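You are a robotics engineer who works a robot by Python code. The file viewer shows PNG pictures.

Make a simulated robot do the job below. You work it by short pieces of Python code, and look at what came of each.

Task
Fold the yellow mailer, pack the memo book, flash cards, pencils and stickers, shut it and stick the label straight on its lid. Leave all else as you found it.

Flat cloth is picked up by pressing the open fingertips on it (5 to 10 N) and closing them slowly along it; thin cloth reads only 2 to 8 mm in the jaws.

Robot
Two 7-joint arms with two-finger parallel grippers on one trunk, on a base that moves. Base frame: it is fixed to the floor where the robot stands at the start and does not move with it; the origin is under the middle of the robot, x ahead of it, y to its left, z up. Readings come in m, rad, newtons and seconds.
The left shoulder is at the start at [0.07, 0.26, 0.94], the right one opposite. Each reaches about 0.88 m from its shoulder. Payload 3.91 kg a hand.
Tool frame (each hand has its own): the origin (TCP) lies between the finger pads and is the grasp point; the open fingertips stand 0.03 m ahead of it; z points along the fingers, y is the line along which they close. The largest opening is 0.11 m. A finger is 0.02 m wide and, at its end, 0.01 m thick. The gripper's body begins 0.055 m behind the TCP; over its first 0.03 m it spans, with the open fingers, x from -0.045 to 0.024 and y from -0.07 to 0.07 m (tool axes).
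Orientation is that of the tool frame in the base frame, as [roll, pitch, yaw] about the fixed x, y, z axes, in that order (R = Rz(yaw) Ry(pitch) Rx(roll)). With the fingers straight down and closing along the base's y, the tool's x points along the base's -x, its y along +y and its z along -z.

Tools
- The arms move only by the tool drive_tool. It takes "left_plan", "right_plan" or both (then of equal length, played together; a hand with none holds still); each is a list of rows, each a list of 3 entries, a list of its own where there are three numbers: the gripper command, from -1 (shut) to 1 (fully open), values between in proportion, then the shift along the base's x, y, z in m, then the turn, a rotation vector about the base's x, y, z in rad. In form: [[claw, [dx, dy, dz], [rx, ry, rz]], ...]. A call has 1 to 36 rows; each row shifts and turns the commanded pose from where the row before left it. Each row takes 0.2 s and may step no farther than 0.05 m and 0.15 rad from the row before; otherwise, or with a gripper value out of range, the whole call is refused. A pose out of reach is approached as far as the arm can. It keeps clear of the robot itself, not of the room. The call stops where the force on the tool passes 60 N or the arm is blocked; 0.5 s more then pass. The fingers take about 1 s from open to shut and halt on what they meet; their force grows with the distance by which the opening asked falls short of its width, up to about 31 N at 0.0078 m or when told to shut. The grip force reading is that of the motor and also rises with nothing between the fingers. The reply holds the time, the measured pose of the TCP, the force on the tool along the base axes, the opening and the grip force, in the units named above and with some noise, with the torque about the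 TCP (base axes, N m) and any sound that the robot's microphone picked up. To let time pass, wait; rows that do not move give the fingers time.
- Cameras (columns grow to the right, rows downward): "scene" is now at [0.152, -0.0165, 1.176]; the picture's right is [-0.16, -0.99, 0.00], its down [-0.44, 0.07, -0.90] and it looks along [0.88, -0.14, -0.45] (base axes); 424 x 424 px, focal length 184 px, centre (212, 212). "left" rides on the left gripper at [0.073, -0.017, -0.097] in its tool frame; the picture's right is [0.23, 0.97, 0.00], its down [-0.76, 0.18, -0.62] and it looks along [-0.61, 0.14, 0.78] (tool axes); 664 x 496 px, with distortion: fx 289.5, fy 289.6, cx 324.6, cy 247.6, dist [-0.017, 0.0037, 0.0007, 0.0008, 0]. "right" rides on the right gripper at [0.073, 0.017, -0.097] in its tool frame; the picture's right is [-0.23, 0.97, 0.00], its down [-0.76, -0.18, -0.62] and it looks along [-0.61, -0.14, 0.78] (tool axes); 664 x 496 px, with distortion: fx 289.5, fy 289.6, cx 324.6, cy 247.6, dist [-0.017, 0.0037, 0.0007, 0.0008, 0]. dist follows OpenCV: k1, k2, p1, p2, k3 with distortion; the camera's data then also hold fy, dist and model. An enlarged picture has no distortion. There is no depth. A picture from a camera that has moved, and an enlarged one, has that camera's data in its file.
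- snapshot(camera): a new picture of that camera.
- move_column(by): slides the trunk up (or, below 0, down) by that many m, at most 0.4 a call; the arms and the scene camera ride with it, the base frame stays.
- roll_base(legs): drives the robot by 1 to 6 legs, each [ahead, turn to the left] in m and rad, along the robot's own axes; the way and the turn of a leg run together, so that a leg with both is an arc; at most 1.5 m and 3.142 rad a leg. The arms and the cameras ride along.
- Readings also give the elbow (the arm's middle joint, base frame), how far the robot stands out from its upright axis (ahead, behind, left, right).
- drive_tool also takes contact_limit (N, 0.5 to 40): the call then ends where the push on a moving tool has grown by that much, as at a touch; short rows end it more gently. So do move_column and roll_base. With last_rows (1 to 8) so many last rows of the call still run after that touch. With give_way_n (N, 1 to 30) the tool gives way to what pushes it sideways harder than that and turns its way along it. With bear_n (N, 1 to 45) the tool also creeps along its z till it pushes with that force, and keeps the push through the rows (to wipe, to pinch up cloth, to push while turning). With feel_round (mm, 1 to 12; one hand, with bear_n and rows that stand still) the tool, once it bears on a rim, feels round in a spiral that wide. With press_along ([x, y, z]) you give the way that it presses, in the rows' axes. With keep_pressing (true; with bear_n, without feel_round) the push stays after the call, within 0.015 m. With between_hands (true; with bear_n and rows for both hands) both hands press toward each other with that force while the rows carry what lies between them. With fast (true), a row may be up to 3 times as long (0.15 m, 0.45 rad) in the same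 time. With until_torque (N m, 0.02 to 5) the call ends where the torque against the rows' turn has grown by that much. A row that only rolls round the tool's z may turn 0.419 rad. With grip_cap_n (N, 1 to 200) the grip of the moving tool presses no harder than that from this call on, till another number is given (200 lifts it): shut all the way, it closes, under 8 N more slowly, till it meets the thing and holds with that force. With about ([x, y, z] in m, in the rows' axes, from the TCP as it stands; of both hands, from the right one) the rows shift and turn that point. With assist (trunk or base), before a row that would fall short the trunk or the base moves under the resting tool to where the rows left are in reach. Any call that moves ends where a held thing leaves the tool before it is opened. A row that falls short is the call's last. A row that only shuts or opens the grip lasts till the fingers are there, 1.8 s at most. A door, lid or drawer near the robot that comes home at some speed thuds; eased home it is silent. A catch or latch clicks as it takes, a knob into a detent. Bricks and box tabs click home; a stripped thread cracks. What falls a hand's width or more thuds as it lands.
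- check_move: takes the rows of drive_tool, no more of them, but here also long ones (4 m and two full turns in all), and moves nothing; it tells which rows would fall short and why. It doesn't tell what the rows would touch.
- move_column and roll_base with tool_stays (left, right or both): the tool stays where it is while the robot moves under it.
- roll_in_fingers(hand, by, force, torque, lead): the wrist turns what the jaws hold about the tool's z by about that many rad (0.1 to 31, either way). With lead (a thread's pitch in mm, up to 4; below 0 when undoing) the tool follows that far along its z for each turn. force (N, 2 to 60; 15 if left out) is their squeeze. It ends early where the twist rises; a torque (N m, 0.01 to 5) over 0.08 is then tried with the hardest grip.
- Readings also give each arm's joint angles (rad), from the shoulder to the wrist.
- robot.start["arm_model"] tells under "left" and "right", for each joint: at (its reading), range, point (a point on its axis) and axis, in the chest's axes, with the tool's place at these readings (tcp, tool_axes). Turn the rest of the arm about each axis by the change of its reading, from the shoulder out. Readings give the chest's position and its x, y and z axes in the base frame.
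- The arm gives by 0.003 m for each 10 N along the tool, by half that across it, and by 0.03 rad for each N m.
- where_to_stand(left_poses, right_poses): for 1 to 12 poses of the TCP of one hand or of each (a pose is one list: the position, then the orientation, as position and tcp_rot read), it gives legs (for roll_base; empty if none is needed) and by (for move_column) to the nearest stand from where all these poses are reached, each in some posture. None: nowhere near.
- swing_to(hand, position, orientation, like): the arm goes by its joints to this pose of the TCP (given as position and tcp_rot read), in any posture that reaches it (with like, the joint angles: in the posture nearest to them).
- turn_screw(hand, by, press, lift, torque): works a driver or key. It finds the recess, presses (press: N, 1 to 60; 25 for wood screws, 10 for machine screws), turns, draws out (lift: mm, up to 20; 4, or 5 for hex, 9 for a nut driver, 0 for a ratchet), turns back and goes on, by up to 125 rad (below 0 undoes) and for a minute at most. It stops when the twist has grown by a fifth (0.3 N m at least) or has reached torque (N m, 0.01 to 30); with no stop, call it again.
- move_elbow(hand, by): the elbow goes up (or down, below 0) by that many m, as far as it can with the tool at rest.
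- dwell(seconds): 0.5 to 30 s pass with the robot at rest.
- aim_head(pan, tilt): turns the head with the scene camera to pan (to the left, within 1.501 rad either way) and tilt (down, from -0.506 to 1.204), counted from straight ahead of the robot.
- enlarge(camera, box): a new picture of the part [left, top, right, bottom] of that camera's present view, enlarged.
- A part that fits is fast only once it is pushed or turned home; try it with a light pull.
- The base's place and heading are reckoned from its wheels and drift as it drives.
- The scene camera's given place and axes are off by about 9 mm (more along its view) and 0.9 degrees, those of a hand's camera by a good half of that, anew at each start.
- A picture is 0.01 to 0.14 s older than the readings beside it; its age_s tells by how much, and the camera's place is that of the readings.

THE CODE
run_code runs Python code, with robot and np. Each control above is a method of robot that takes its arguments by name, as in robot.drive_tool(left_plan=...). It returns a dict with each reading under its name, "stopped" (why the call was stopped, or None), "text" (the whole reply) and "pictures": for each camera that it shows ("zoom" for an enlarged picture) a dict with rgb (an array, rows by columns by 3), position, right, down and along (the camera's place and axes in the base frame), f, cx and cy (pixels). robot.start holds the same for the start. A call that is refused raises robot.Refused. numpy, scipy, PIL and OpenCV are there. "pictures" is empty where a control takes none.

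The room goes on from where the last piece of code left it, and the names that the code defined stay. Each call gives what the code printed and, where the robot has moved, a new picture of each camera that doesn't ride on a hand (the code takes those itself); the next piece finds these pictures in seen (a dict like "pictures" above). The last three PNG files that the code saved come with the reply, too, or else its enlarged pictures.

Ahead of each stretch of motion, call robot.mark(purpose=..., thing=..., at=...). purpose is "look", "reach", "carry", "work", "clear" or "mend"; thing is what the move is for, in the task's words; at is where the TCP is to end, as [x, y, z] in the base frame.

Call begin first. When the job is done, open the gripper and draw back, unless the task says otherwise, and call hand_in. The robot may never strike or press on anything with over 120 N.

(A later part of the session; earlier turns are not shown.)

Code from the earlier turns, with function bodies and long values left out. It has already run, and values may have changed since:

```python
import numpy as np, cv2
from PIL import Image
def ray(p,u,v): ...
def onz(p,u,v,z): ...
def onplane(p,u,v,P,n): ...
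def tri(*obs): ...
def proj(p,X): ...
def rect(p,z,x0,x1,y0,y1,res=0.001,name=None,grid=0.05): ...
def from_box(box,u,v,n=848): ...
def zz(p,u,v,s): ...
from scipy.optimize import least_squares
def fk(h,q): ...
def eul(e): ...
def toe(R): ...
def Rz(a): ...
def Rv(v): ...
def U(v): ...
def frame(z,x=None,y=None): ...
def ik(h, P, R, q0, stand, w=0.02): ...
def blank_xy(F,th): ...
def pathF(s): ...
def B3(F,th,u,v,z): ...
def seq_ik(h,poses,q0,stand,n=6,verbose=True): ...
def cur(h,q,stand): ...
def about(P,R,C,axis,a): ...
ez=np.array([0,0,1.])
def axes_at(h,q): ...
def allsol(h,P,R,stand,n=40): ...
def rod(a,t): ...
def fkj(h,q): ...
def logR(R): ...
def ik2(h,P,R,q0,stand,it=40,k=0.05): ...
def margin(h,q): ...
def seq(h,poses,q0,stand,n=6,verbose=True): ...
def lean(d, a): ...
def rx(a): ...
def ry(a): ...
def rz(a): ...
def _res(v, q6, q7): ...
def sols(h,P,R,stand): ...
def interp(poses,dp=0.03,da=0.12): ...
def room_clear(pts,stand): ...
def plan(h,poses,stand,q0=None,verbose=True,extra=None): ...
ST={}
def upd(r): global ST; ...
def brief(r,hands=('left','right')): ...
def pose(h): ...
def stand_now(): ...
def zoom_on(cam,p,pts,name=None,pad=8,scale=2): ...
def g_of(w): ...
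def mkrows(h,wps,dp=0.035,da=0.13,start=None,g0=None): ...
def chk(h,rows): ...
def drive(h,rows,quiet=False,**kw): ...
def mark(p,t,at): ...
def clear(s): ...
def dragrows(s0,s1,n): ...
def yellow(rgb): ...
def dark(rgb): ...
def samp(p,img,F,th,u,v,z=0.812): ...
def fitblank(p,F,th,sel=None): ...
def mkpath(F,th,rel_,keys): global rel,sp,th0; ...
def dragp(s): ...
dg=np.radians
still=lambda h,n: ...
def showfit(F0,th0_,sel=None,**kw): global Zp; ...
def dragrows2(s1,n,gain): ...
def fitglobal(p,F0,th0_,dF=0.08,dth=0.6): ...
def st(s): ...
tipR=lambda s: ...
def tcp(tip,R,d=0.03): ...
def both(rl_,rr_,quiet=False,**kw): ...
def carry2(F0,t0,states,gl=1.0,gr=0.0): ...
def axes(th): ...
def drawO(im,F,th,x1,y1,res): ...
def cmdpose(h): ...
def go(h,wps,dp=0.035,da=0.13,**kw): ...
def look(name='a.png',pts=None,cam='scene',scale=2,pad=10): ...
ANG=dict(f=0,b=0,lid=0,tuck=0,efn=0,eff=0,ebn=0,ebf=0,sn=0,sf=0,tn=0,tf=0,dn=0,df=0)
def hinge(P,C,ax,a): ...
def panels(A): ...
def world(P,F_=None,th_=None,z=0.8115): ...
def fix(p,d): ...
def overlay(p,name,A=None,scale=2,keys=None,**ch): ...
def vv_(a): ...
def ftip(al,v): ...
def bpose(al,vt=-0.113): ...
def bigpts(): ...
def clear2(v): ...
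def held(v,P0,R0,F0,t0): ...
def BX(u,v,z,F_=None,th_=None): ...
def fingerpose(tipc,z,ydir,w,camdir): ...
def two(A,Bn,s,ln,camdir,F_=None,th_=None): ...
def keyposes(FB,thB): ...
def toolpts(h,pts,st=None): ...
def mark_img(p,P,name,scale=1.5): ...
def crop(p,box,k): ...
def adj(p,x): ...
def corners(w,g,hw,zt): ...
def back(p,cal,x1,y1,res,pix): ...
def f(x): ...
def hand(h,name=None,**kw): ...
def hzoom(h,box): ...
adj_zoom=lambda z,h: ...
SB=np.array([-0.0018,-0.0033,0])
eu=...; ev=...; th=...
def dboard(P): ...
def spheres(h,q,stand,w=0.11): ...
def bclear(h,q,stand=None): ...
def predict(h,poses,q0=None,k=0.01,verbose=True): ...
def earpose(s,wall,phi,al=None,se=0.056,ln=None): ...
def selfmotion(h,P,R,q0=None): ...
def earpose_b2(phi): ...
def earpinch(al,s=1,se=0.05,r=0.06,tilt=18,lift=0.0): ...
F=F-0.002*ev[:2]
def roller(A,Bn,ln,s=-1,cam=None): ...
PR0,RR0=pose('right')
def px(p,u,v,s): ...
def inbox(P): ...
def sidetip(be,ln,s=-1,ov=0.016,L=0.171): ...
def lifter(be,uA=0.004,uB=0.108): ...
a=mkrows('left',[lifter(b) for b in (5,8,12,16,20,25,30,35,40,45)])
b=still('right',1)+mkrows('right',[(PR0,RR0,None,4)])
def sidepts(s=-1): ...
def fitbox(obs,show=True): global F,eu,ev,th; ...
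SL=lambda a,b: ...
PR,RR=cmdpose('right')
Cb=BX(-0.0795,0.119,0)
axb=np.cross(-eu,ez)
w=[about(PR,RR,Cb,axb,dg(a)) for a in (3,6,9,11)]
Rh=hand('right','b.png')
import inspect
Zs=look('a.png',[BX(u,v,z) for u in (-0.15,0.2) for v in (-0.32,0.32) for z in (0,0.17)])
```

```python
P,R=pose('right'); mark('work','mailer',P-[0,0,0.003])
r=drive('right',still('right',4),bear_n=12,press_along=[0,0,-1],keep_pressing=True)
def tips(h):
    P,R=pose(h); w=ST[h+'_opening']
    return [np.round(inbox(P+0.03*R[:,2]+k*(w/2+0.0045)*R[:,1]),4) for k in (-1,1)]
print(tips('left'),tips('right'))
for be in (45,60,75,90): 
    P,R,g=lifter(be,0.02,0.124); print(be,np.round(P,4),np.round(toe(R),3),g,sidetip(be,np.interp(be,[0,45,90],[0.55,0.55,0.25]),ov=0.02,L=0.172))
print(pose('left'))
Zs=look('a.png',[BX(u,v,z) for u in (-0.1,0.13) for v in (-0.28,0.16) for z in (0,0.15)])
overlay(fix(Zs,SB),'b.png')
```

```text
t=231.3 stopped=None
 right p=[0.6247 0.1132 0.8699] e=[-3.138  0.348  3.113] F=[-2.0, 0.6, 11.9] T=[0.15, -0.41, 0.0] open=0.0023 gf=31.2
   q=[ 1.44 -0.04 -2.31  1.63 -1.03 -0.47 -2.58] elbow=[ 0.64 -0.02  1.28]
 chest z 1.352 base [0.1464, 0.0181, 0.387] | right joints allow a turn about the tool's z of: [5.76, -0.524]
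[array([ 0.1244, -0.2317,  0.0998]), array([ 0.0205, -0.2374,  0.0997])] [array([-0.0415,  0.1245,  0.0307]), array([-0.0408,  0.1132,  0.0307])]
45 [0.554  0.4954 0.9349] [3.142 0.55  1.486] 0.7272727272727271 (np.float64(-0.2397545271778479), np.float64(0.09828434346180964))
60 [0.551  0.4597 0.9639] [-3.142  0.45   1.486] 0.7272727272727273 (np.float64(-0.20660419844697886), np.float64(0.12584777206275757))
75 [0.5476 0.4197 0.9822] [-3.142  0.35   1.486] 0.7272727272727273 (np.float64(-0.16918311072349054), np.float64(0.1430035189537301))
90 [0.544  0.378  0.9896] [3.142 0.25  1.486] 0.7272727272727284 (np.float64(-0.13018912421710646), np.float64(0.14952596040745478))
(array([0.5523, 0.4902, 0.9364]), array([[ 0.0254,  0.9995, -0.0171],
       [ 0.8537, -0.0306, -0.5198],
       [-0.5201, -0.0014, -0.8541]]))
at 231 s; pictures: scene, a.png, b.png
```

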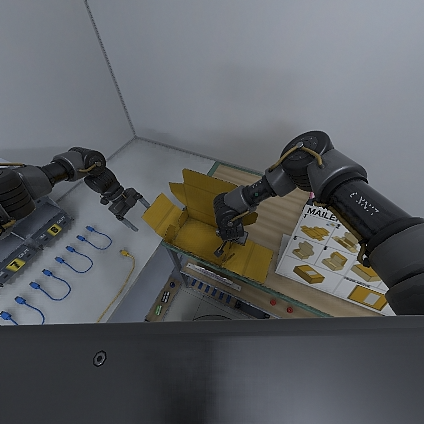

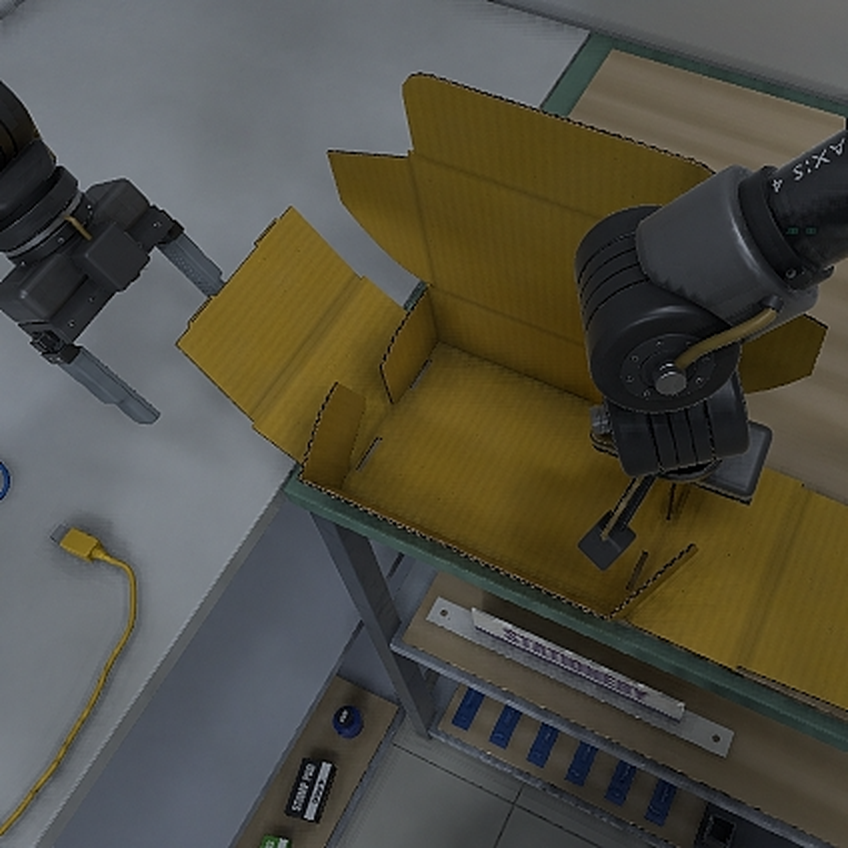

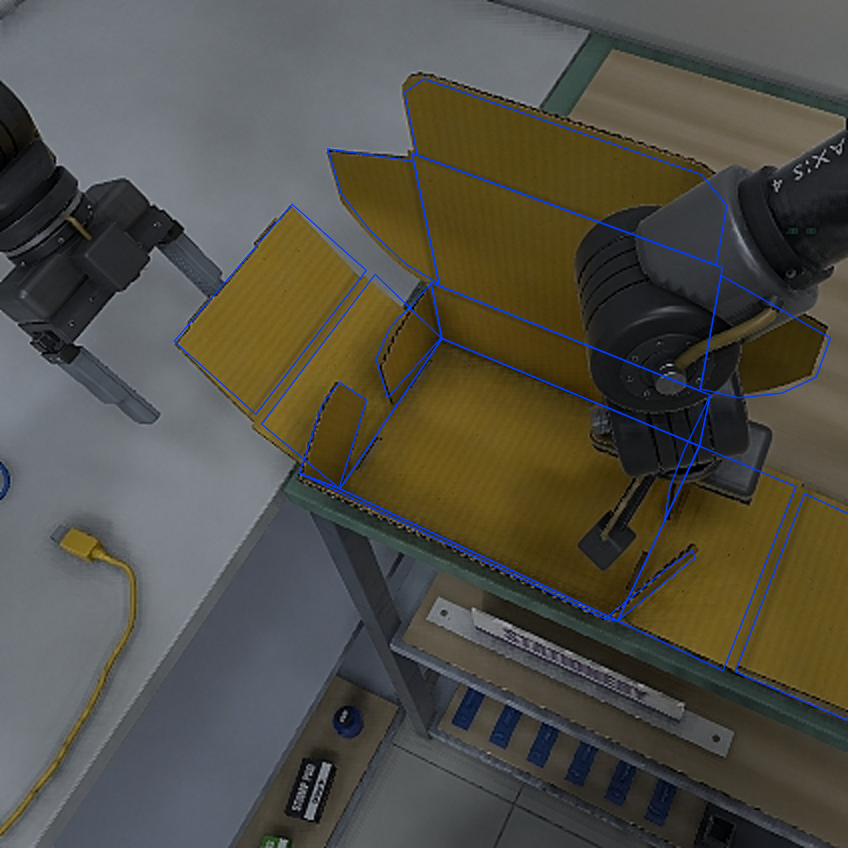

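```python
def rolltip(phi,d,ln,s=-1):
    p=dg(phi); C=np.array([0.008*np.sin(p/2),0.081+0.008*np.cos(p/2)])+d*np.array([np.sin(p),np.cos(p)])+0.0015*np.array([-np.cos(p),np.sin(p)])
    n=np.array([-np.cos(p),np.sin(p)]); a=np.array([np.cos(ln),np.sin(ln)])
    k=np.clip(-(n@a)/0.15,-1,1)   # which corner touches
    T=C-0.01*k*a+0.002*n*min(1,phi/60)
    return s*(0.119-T[0]),T[1]
def rp(phi,uA,uB,zB,d=0.058,ln=0.25,s=-1):
    v,z=rolltip(phi,d,ln,s); return roller((uA,v,z),(uB,v,zB),ln,s)
W1=[roller((0.021,-0.2066,0.1258),(0.124,-0.2066,0.108),0.45),roller((0.022,-0.169,0.141),(0.122,-0.169,0.096),0.35),rp(0,0.024,0.120,0.082)]
W2=[rp(25,0.026,0.116,0.069),rp(45,0.026,0.0875,0.064,ln=0.2),rp(70,0.024,0.0875,0.060,ln=0.1),rp(90,0.024,0.0875,0.06,ln=0.0),rp(105,0.026,0.0875,0.058,d=0.05,ln=0)]
for ph in (0,25,45,70,90,105): print(ph,np.round(rolltip(ph,0.058,0.25 if ph<70 else 0),4))
for w in W1+W2: print(np.round(w[0],4),np.round(toe(w[1]),2),round(w[2],2))
predict('left',W1+W2)
chk('left',mkrows('left',W1+W2,dp=0.025,da=0.12))
```

```text
0 [-0.1302  0.1445]
25 [-0.1046  0.1399]
45 [-0.0867  0.1291]
70 [-0.0711  0.1107]
90 [-0.0553  0.0902]
105 [-0.0457  0.0742]
[0.5459 0.4603 0.9544] [2.95 0.45 1.4 ] 0.74
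[0.5362 0.4214 0.9549] [2.69 0.35 1.32] 0.83
[0.5285 0.3806 0.9483] [2.54 0.25 1.32] 0.92
[0.5254 0.3557 0.9379] [2.45 0.25 1.29] 0.92
[0.5347 0.3364 0.9275] [2.3  0.2  1.27] 0.47
[0.5366 0.3156 0.9193] [2.47 0.1  1.41] 0.3
[0.5404 0.2957 0.9132] [2.7  0.   1.49] 0.11
[0.5435 0.2936 0.9069] [2.85 0.   1.49] 0.0
0 err 0.000 [ 1.28  0.6  -1.65  1.03 -1.23  0.46  0.01] elbow [0.34 0.58 1.25] board (0.587, 22)
1 err 0.000 [ 1.23  0.74 -1.54  1.44 -1.1   0.21  0.15] elbow [0.29 0.61 1.25] board (0.556, 22)
2 err 0.000 [ 1.11  0.86 -1.48  1.77 -0.85 -0.09  0.19] elbow [0.24 0.63 1.23] board (0.52, 22)
3 err 0.000 [ 1.    0.87 -1.48  1.95 -0.66 -0.38  0.15] elbow [0.22 0.62 1.21] board (0.479, 22)
4 err 0.000 [ 0.91  0.87 -1.48  1.98 -0.5  -0.44  0.03] elbow [0.21 0.62 1.19] board (0.458, 22)
5 err 0.000 [ 0.78  0.84 -1.48  1.97 -0.23 -0.51 -0.21] elbow [0.2  0.6  1.16] board (0.435, 22)
6 err 0.000 [ 0.87  0.71 -1.5   2.   -0.52 -0.82  0.09] elbow [0.25 0.58 1.15] board (0.399, 22)
7 err 0.000 [ 1.02  0.47 -1.52  1.91 -1.14 -0.86  0.69] elbow [0.34 0.53 1.17] board (0.363, 22)
8 err 0.000 [ 1.08  0.39 -1.54  1.8  -1.28 -0.7   0.79] elbow [0.37 0.52 1.18] board (0.356, 22)
least board clearance (0.356, 22)
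check left 18 : every row is in reach
at 231 s; pictures: scene
```

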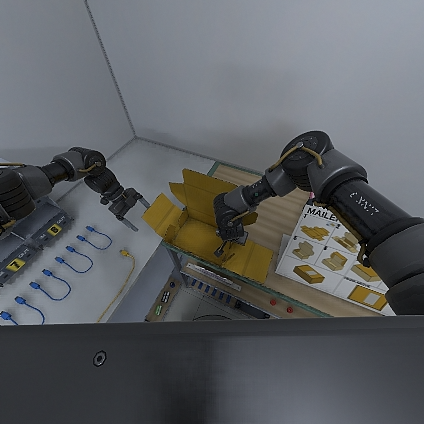

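```python
mark('work','mailer',W1[-1][0])
r=go('left',W1,dp=0.018,da=0.09); brief(r); print(tips('left'))
ANG.update(sn=90)
Zs=look('a.png',[BX(u,v,z) for u in (-0.1,0.13) for v in (-0.2,0.14) for z in (0,0.17)])
overlay(fix(Zs,SB),'b.png'); pl=hand('left','c.png')
```

```text
t=234.5 stopped=None
 left p=[0.5299 0.3779 0.9482] e=[2.543 0.243 1.321] F=[0.2, 0.3, 1.1] T=[0.0, -0.01, 0.04] open=0.1082 gf=0.0
   q=[ 1.    0.86 -1.48  1.95 -0.66 -0.39  0.15] elbow=[0.23 0.62 1.21]
 chest z 1.352 base [0.1464, 0.0181, 0.387] | left joints allow a turn about the tool's z of: [3.316, -2.967]
t=234.5 stopped=None
 left p=[0.5299 0.3779 0.9482] e=[2.543 0.243 1.321] F=[0.2, 0.3, 1.1] T=[0.0, -0.01, 0.04] open=0.1082 gf=0.0
   q=[ 1.    0.86 -1.48  1.95 -0.66 -0.39  0.15] elbow=[0.23 0.62 1.21]
 right p=[0.625  0.1132 0.87  ] e=[-3.138  0.346  3.113] F=[-1.8, -0.9, 11.8] T=[0.13, -0.36, -0.04] open=0.0023 gf=30.9
   q=[ 1.44 -0.03 -2.31  1.63 -1.03 -0.47 -2.59] elbow=[ 0.64 -0.02  1.28]
 chest z 1.352 base [0.1464, 0.0181, 0.387] | left joints allow a turn about the tool's z of: [3.316, -2.967]
[array([ 0.1194, -0.1278,  0.0811]), array([ 0.0213, -0.1276,  0.1452])]
at 234 s; pictures: scene, a.png, b.png, c.png
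```

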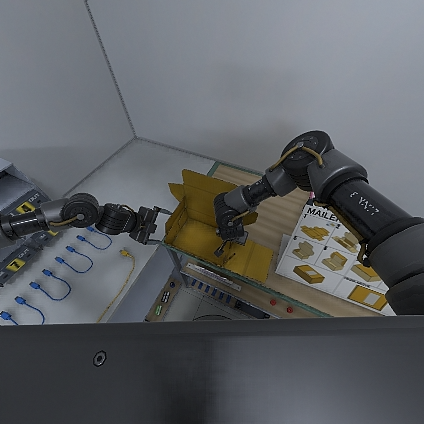

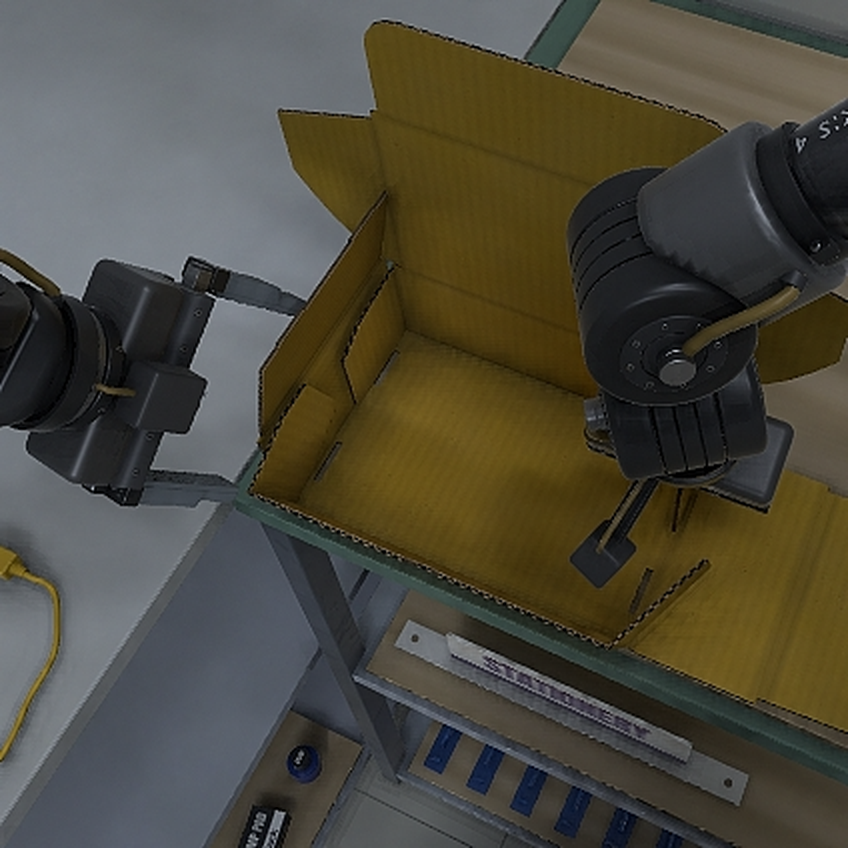

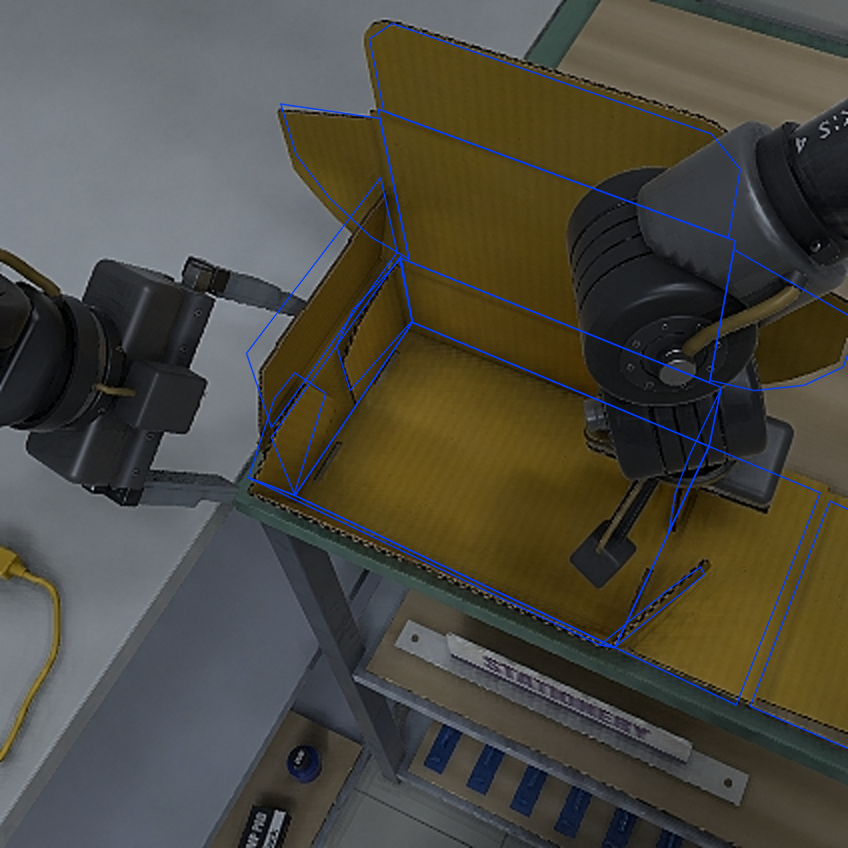

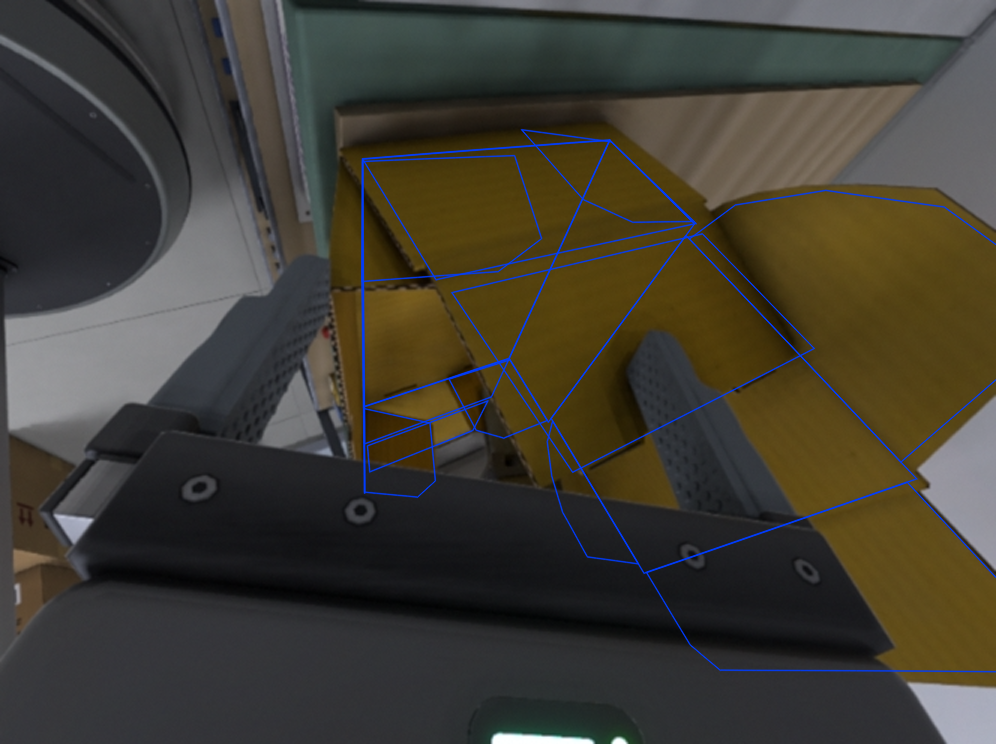

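```python
ZL=hzoom('left',[180,60,520,360]); Image.fromarray(ZL['rgb']).resize((ZL['rgb'].shape[1]*2,ZL['rgb'].shape[0]*2),Image.LANCZOS).save('a.png'); print(ZL['rgb'].shape)
Zs=fix(look('b.png',[BX(u,v,z) for u in (-0.09,0.12) for v in (-0.15,-0.05) for z in (0,0.17)],pad=3),SB)
```

```text
(498, 664, 3)
at 234 s; pictures: a.png, b.png
```

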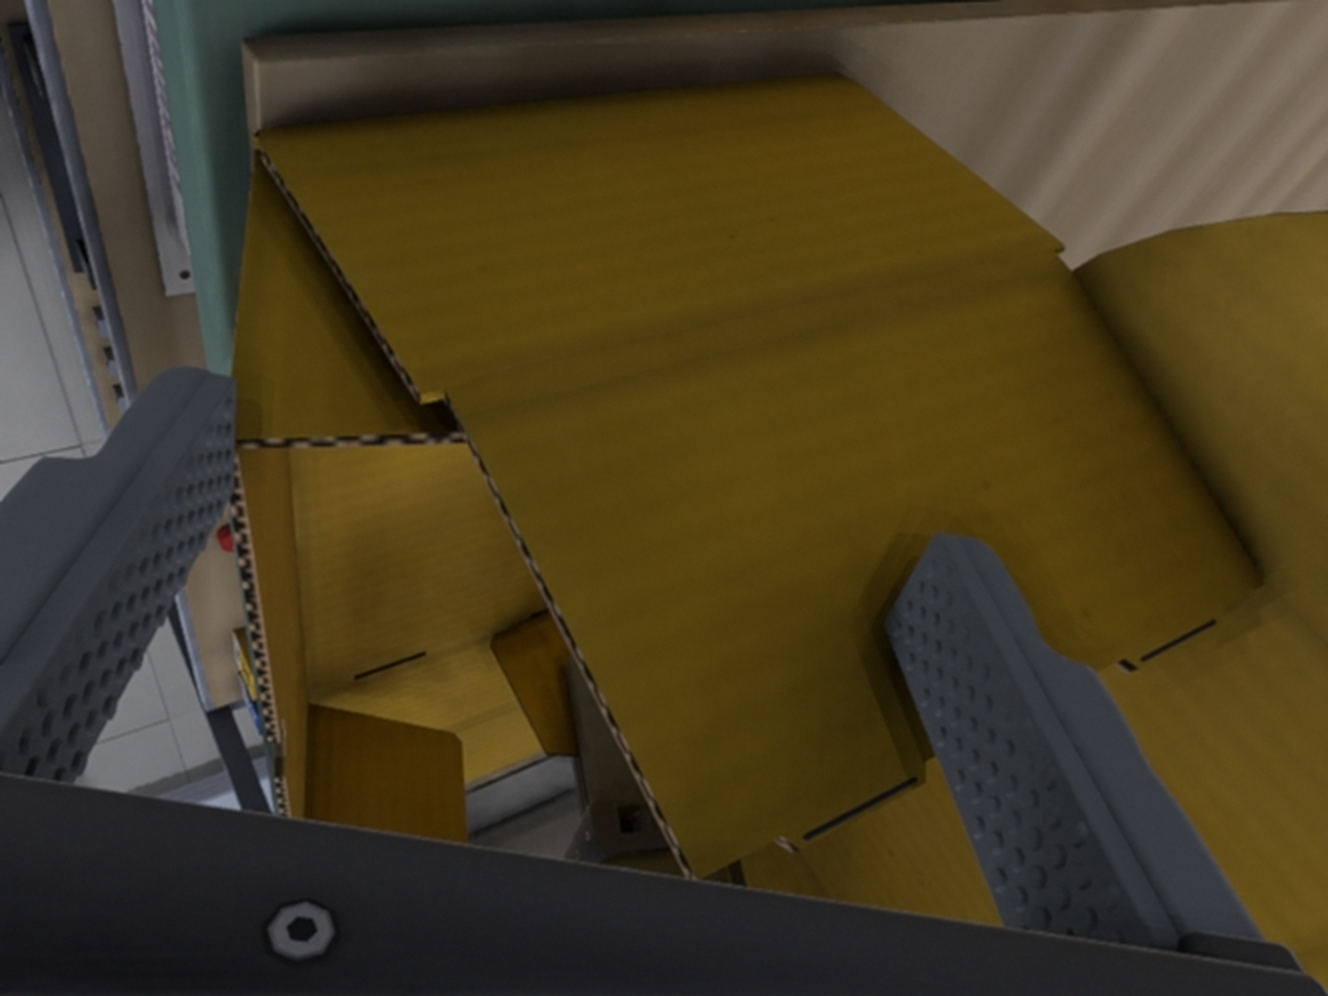

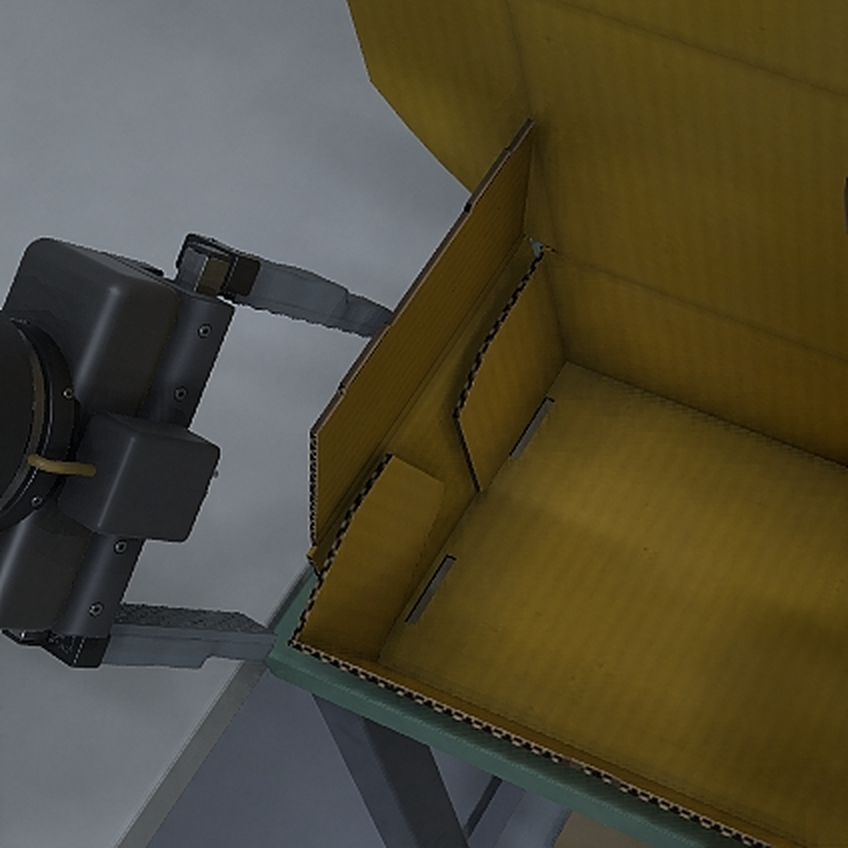

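```python
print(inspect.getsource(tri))
prs={'frontwall top':((240,443),(293,641)),'outer top front':((422,400),(308,556)),'inner top back':((1260,582),(531,122)),'inner top front':((697,878),(314,432))}
for k,(a,b) in prs.items():
    o=tri([px(ZL,*a,2),px(Zs,*b,2)]); P=o[0] if isinstance(o,tuple) else o
    print(k,np.round(inbox(P),4),o[1] if isinstance(o,tuple) else '')
for k,(Z_,a,z) in {'L fl':(ZL,(260,134),0.810),'L bl':(ZL,(838,74),0.810),'S bl':(Zs,(567,362),0.8125),'S fl':(Zs,(380,662),0.8125),'slot f':(Zs,(430,590),0.8125),'slot b':(Zs,(533,429),0.8125)}.items():
    p_,u_,v_=px(Z_,*a,2); print(k,np.round(inbox(onz(p_,u_,v_,z)),4))
```

```text
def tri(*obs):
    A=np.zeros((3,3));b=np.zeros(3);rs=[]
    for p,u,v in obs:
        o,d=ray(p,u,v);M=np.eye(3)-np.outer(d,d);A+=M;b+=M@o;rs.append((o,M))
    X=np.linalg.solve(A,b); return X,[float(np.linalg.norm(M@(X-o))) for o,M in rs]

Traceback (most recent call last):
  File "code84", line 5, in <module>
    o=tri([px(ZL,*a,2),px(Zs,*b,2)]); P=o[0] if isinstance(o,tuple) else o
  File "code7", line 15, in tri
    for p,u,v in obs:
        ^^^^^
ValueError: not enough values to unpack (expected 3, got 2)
at 234 s; pictures: none, as the robot has not moved
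```

```python
for k,(a,b) in prs.items():
    P,e=tri(px(ZL,*a,2),px(Zs,*b,2))
    print(k,np.round(inbox(P),4),np.round(e,4))
for k,(Z_,a,z) in {'L fl':(ZL,(260,134),0.810),'L bl':(ZL,(838,74),0.810),'S bl':(Zs,(567,362),0.8125),'S fl':(Zs,(380,662),0.8125),'slot f':(Zs,(430,590),0.8125),'slot b':(Zs,(533,429),0.8125)}.items():
    p_,u_,v_=px(Z_,*a,2); print(k,np.round(inbox(onz(p_,u_,v_,z)),4))
```

```text
frontwall top [ 0.1144 -0.1141  0.0717] [0.0016 0.0016]
outer top front [ 0.0862 -0.1245  0.0798] [0.0011 0.0011]
inner top back [-0.0679 -0.1127  0.1656] [0.0017 0.0017]
inner top front [ 0.0784 -0.1054  0.1674] [0.0001 0.0001]
L fl [ 0.0877 -0.1232 -0.001 ]
L bl [-0.0696 -0.1295 -0.001 ]
S bl [-0.0699 -0.1178  0.0015]
S fl [ 0.0831 -0.1121  0.0015]
slot f [ 0.0482 -0.1115  0.0015]
slot b [-0.0345 -0.1135  0.0015]
at 234 s; pictures: none, as the robot has not moved
```

```python
def setbox(BL,FL):
    """left back and left front floor corners (u,v) in the present frame"""
    global F,th,eu,ev
    a=BX(*BL,0)[:2]; b=BX(*FL,0)[:2]; d=b-a; th=np.arctan2(d[1],d[0]); th-=2*np.pi*(th>0); eu,ev=axes(th); F=(a+b)/2+0.119*ev[:2]; print('F',F,np.degrees(th))
setbox((-0.0705,-0.1222),(0.0865,-0.117))
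print(tips('left'),tips('right'))
W=[roller((0.022,-0.122,0.142),(0.119,-0.110,0.079),0.25),roller((0.026,-0.108,0.139),(0.113,-0.097,0.065),0.25),roller((0.026,-0.098,0.135),(0.0875,-0.091,0.064),0.22),rp(45,0.026,0.0875,0.064,ln=0.2)]
rows=mkrows('left',W,dp=0.008,da=0.06); chk('left',rows); print([round(w[2],2) for w in W])
mark('work','mailer',W[-1][0])
r=drive('left',rows,quiet=True); brief(r); print(tips('left'))
ANG.update(sn=90,tn=45,f=90,efn=90,ebn=90)
Zs=fix(look('a.png',[BX(u,v,z) for u in (-0.1,0.13) for v in (-0.2,0.14) for z in (0,0.17)]),SB)
overlay(Zs,'b.png'); pl=hand('left','c.png')
```

```text
F [0.6    0.2358] -182.98644888946902
[array([ 0.1111, -0.1308,  0.0811]), array([ 0.013 , -0.1274,  0.1452])] [array([-0.0416,  0.1266,  0.0308]), array([-0.0414,  0.1153,  0.0308])]
check left 11 : every row is in reach
[0.95, 0.92, 0.55, 0.47]
t=237.5 stopped=None
 left p=[0.5271 0.3368 0.9263] e=[2.303 0.197 1.304] F=[0.0, 1.0, 1.1] T=[-0.04, -0.1, 0.09] open=0.0816 gf=0.1
   q=[ 0.75  0.85 -1.47  2.   -0.21 -0.55 -0.22] elbow=[0.19 0.6  1.16]
 right p=[0.6269 0.1136 0.8709] e=[-3.138  0.343  3.113] F=[0.1, -1.0, 12.9] T=[0.16, -0.26, 0.02] open=0.0023 gf=31.2
   q=[ 1.44 -0.03 -2.31  1.63 -1.02 -0.47 -2.59] elbow=[ 0.64 -0.02  1.28]
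 chest z 1.352 base [0.1464, 0.0181, 0.387] | left joints allow a turn about the tool's z of: [2.967, -3.316]
[array([ 0.0881, -0.0885,  0.0626]), array([ 0.0262, -0.0885,  0.1287])]
at 237 s; pictures: scene, a.png, b.png, c.png
```

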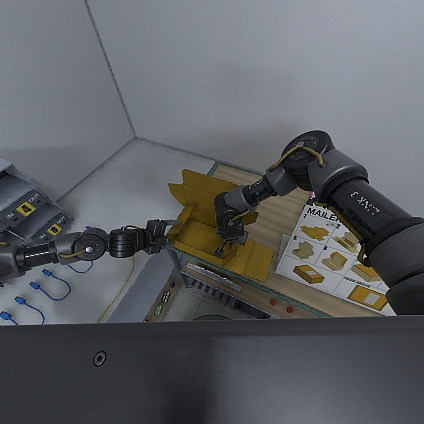

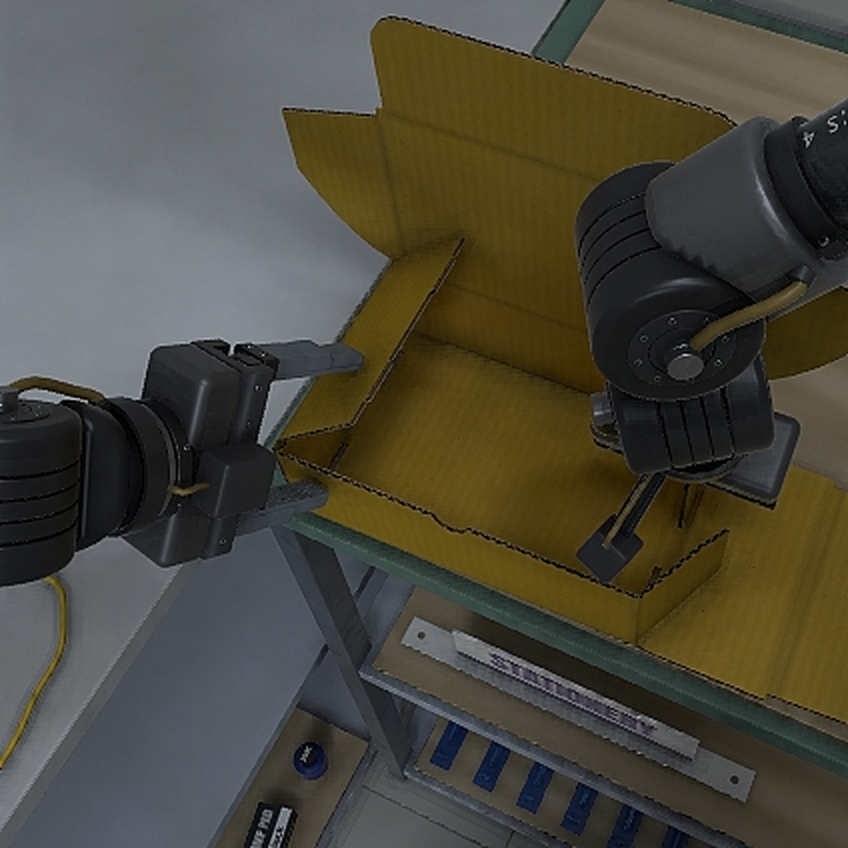

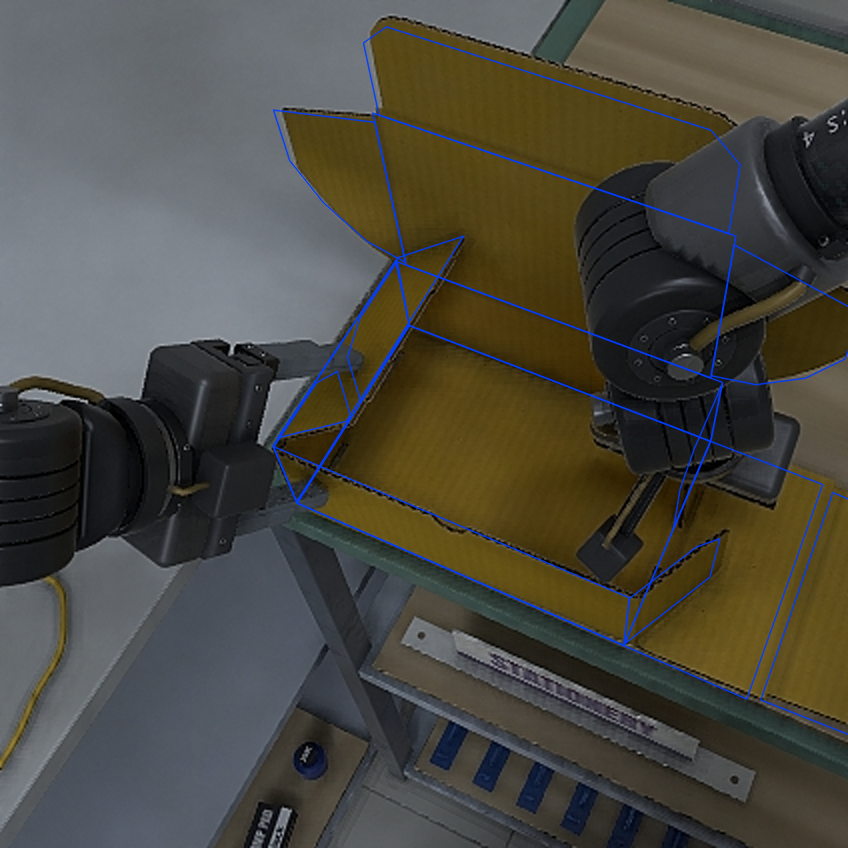

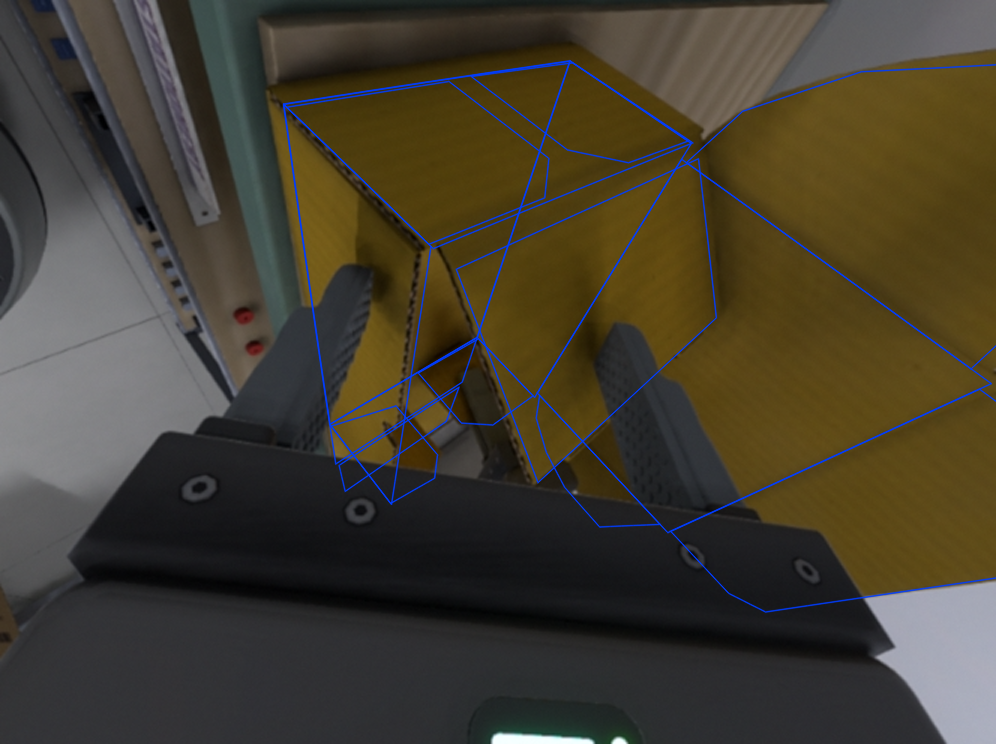

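```python
W=[rp(58,0.026,0.0875,0.062,ln=0.15),rp(72,0.026,0.0875,0.060,ln=0.1),roller((0.026,-0.061,0.092),(0.0875,-0.061,0.058),0.03),roller((0.028,-0.059,0.075),(0.0875,-0.059,0.058),0.0)]
rows=mkrows('left',W,dp=0.009,da=0.08); chk('left',rows)
mark('work','mailer',W[-1][0])
r=drive('left',rows,quiet=True); brief(r); print(tips('left'))
ANG.update(tn=105)
Zs=fix(look('a.png',[BX(u,v,z) for u in (-0.1,0.13) for v in (-0.2,0.14) for z in (0,0.17)]),SB)
overlay(Zs,'b.png'); pl=hand('left','c.png')
```

```text
check left 10 : every row is in reach
t=239.8 stopped=None
 left p=[0.5374 0.2959 0.9065] e=[ 2.859 -0.002  1.515] F=[-1.2, -0.9, 2.6] T=[-0.01, -0.04, -0.04] open=0.0531 gf=1.0
   q=[ 1.1   0.4  -1.58  1.82 -1.28 -0.69  0.84] elbow=[0.37 0.52 1.19]
 right p=[0.627  0.1134 0.8709] e=[-3.138  0.34   3.116] F=[0.7, 1.0, 12.3] T=[0.13, -0.13, 0.01] open=0.0023 gf=31.2
   q=[ 1.44 -0.03 -2.31  1.63 -1.02 -0.46 -2.59] elbow=[ 0.64 -0.02  1.28]
 chest z 1.352 base [0.1464, 0.0181, 0.387] | left joints allow a turn about the tool's z of: [4.189, -2.094]
[array([ 0.0871, -0.0569,  0.058 ]), array([ 0.0275, -0.0567,  0.0753])]
at 240 s; pictures: scene, a.png, b.png, c.png
```

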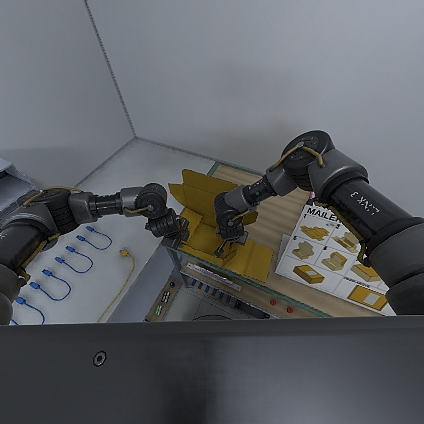

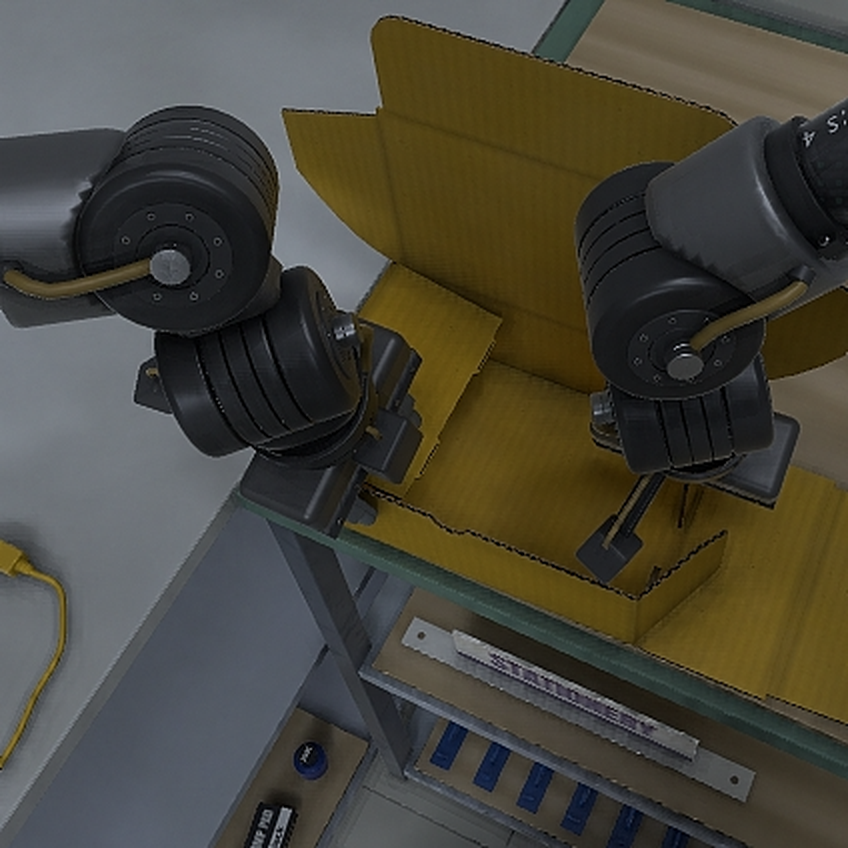

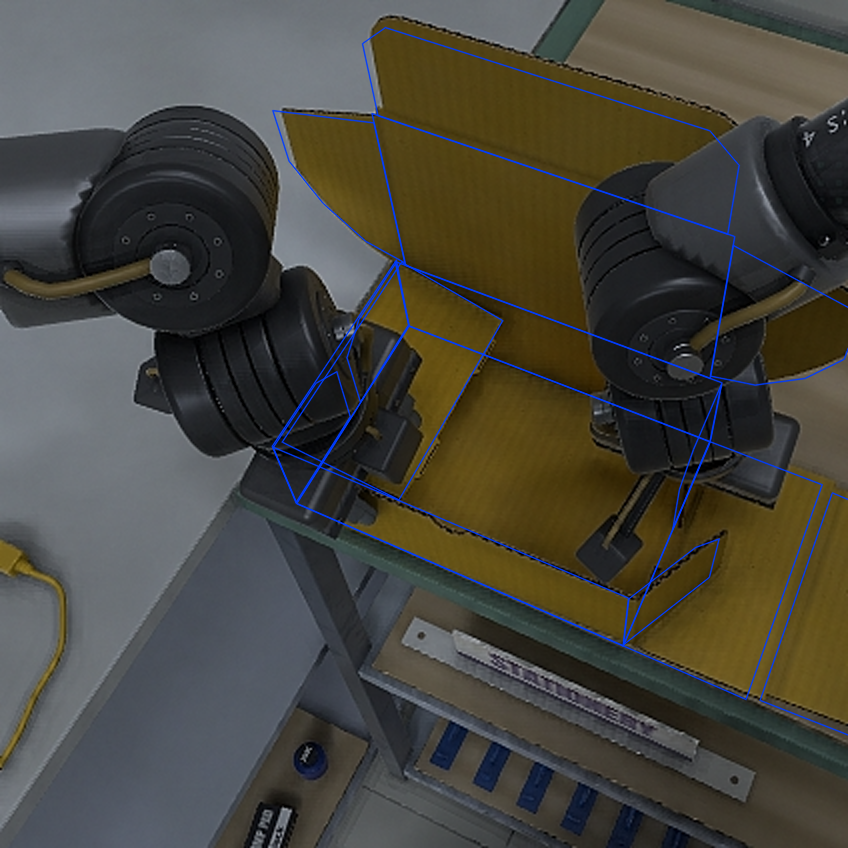

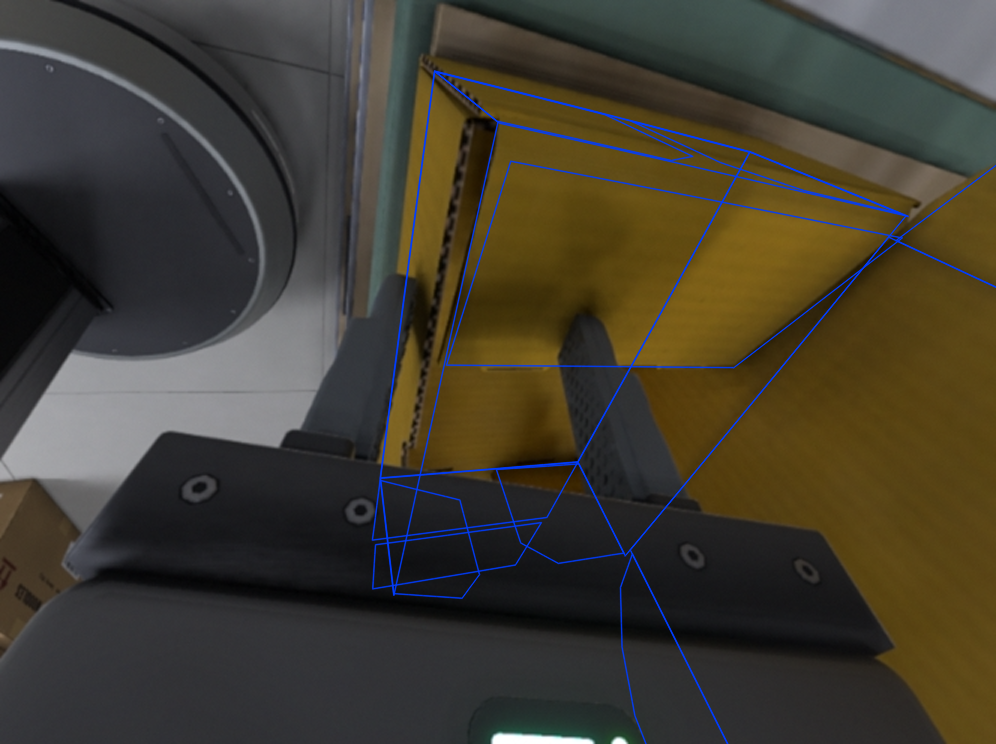

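```python
def straddle(A,psi,w,tilt=12,s=-1):
    t=dg(tilt); p=dg(psi); z=-np.cos(t)*ez-np.sin(t)*eu; y=np.cos(p)*eu+np.sin(p)*s*ev
    return fingerpose(BX(*A),z,y,w,np.cos(p)*s*ev-np.sin(p)*eu)
A=(0.028,-0.059,0.074)
W=[straddle(A,8,0.070,16),straddle(A,25,0.088,15),straddle(A,50,0.094,14),straddle(A,72,0.086,13),straddle((0.028,-0.061,0.072),90,0.066,12),straddle((0.028,-0.064,0.068),90,0.055,12)]
W[0]+=(2,); W[-1]+=(2,)
predict('left',W)
rows=mkrows('left',W,dp=0.012,da=0.13); chk('left',rows)
mark('work','mailer',W[-1][0])
r=drive('left',rows,quiet=True); brief(r); print(tips('left'))
ANG.update(tn=112)
Zs=fix(look('a.png',[BX(u,v,z) for u in (-0.1,0.13) for v in (-0.2,0.14) for z in (0,0.17)]),SB)
overlay(Zs,'b.png'); pl=hand('left','c.png')
```

```text
0 err 0.000 [ 1.1   0.4  -1.59  1.82 -1.27 -0.69  0.85] elbow [0.37 0.52 1.19] board (0.359, 22)
1 err 0.000 [ 1.12  0.43 -1.63  1.84 -1.23 -0.68  0.7 ] elbow [0.36 0.53 1.2 ] board (0.367, 21)
2 err 0.000 [ 1.17  0.46 -1.7   1.85 -1.18 -0.63  0.38] elbow [0.36 0.54 1.21] board (0.371, 21)
3 err 0.000 [ 1.24  0.47 -1.76  1.8  -1.11 -0.55 -0.1 ] elbow [0.37 0.54 1.23] board (0.374, 21)
4 err 0.000 [ 1.3   0.44 -1.82  1.74 -1.08 -0.47 -0.48] elbow [0.38 0.54 1.25] board (0.371, 21)
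5 err 0.000 [ 1.34  0.38 -1.87  1.68 -1.06 -0.41 -0.78] elbow [0.4  0.52 1.26] board (0.362, 21)
6 err 0.000 [ 1.33  0.38 -1.87  1.67 -1.05 -0.42 -0.78] elbow [0.4  0.52 1.26] board (0.359, 21)
least board clearance (0.359, 21)
check left 17 : every row is in reach
t=243.5 stopped=None
 left p=[0.571  0.3366 0.9094] e=[-3.14  -0.207 -0.057] F=[-0.2, 0.2, 3.0] T=[-0.06, 0.04, 0.05] open=0.0548 gf=0.0
   q=[ 1.33  0.38 -1.87  1.66 -1.05 -0.41 -0.79] elbow=[0.4  0.52 1.26]
 right p=[0.6271 0.1134 0.8709] e=[-3.138  0.338  3.113] F=[0.2, -0.8, 12.7] T=[0.12, -0.1, 0.01] open=0.0023 gf=31.2
   q=[ 1.44 -0.03 -2.31  1.63 -1.02 -0.47 -2.6 ] elbow=[ 0.64 -0.02  1.28]
 chest z 1.354 base [0.1465, 0.0181, 0.387] | left joints allow a turn about the tool's z of: [2.443, -3.84]
[array([ 0.0279, -0.1311,  0.0691]), array([ 0.0282, -0.0673,  0.069 ])]
at 244 s; pictures: scene, a.png, b.png, c.png
```

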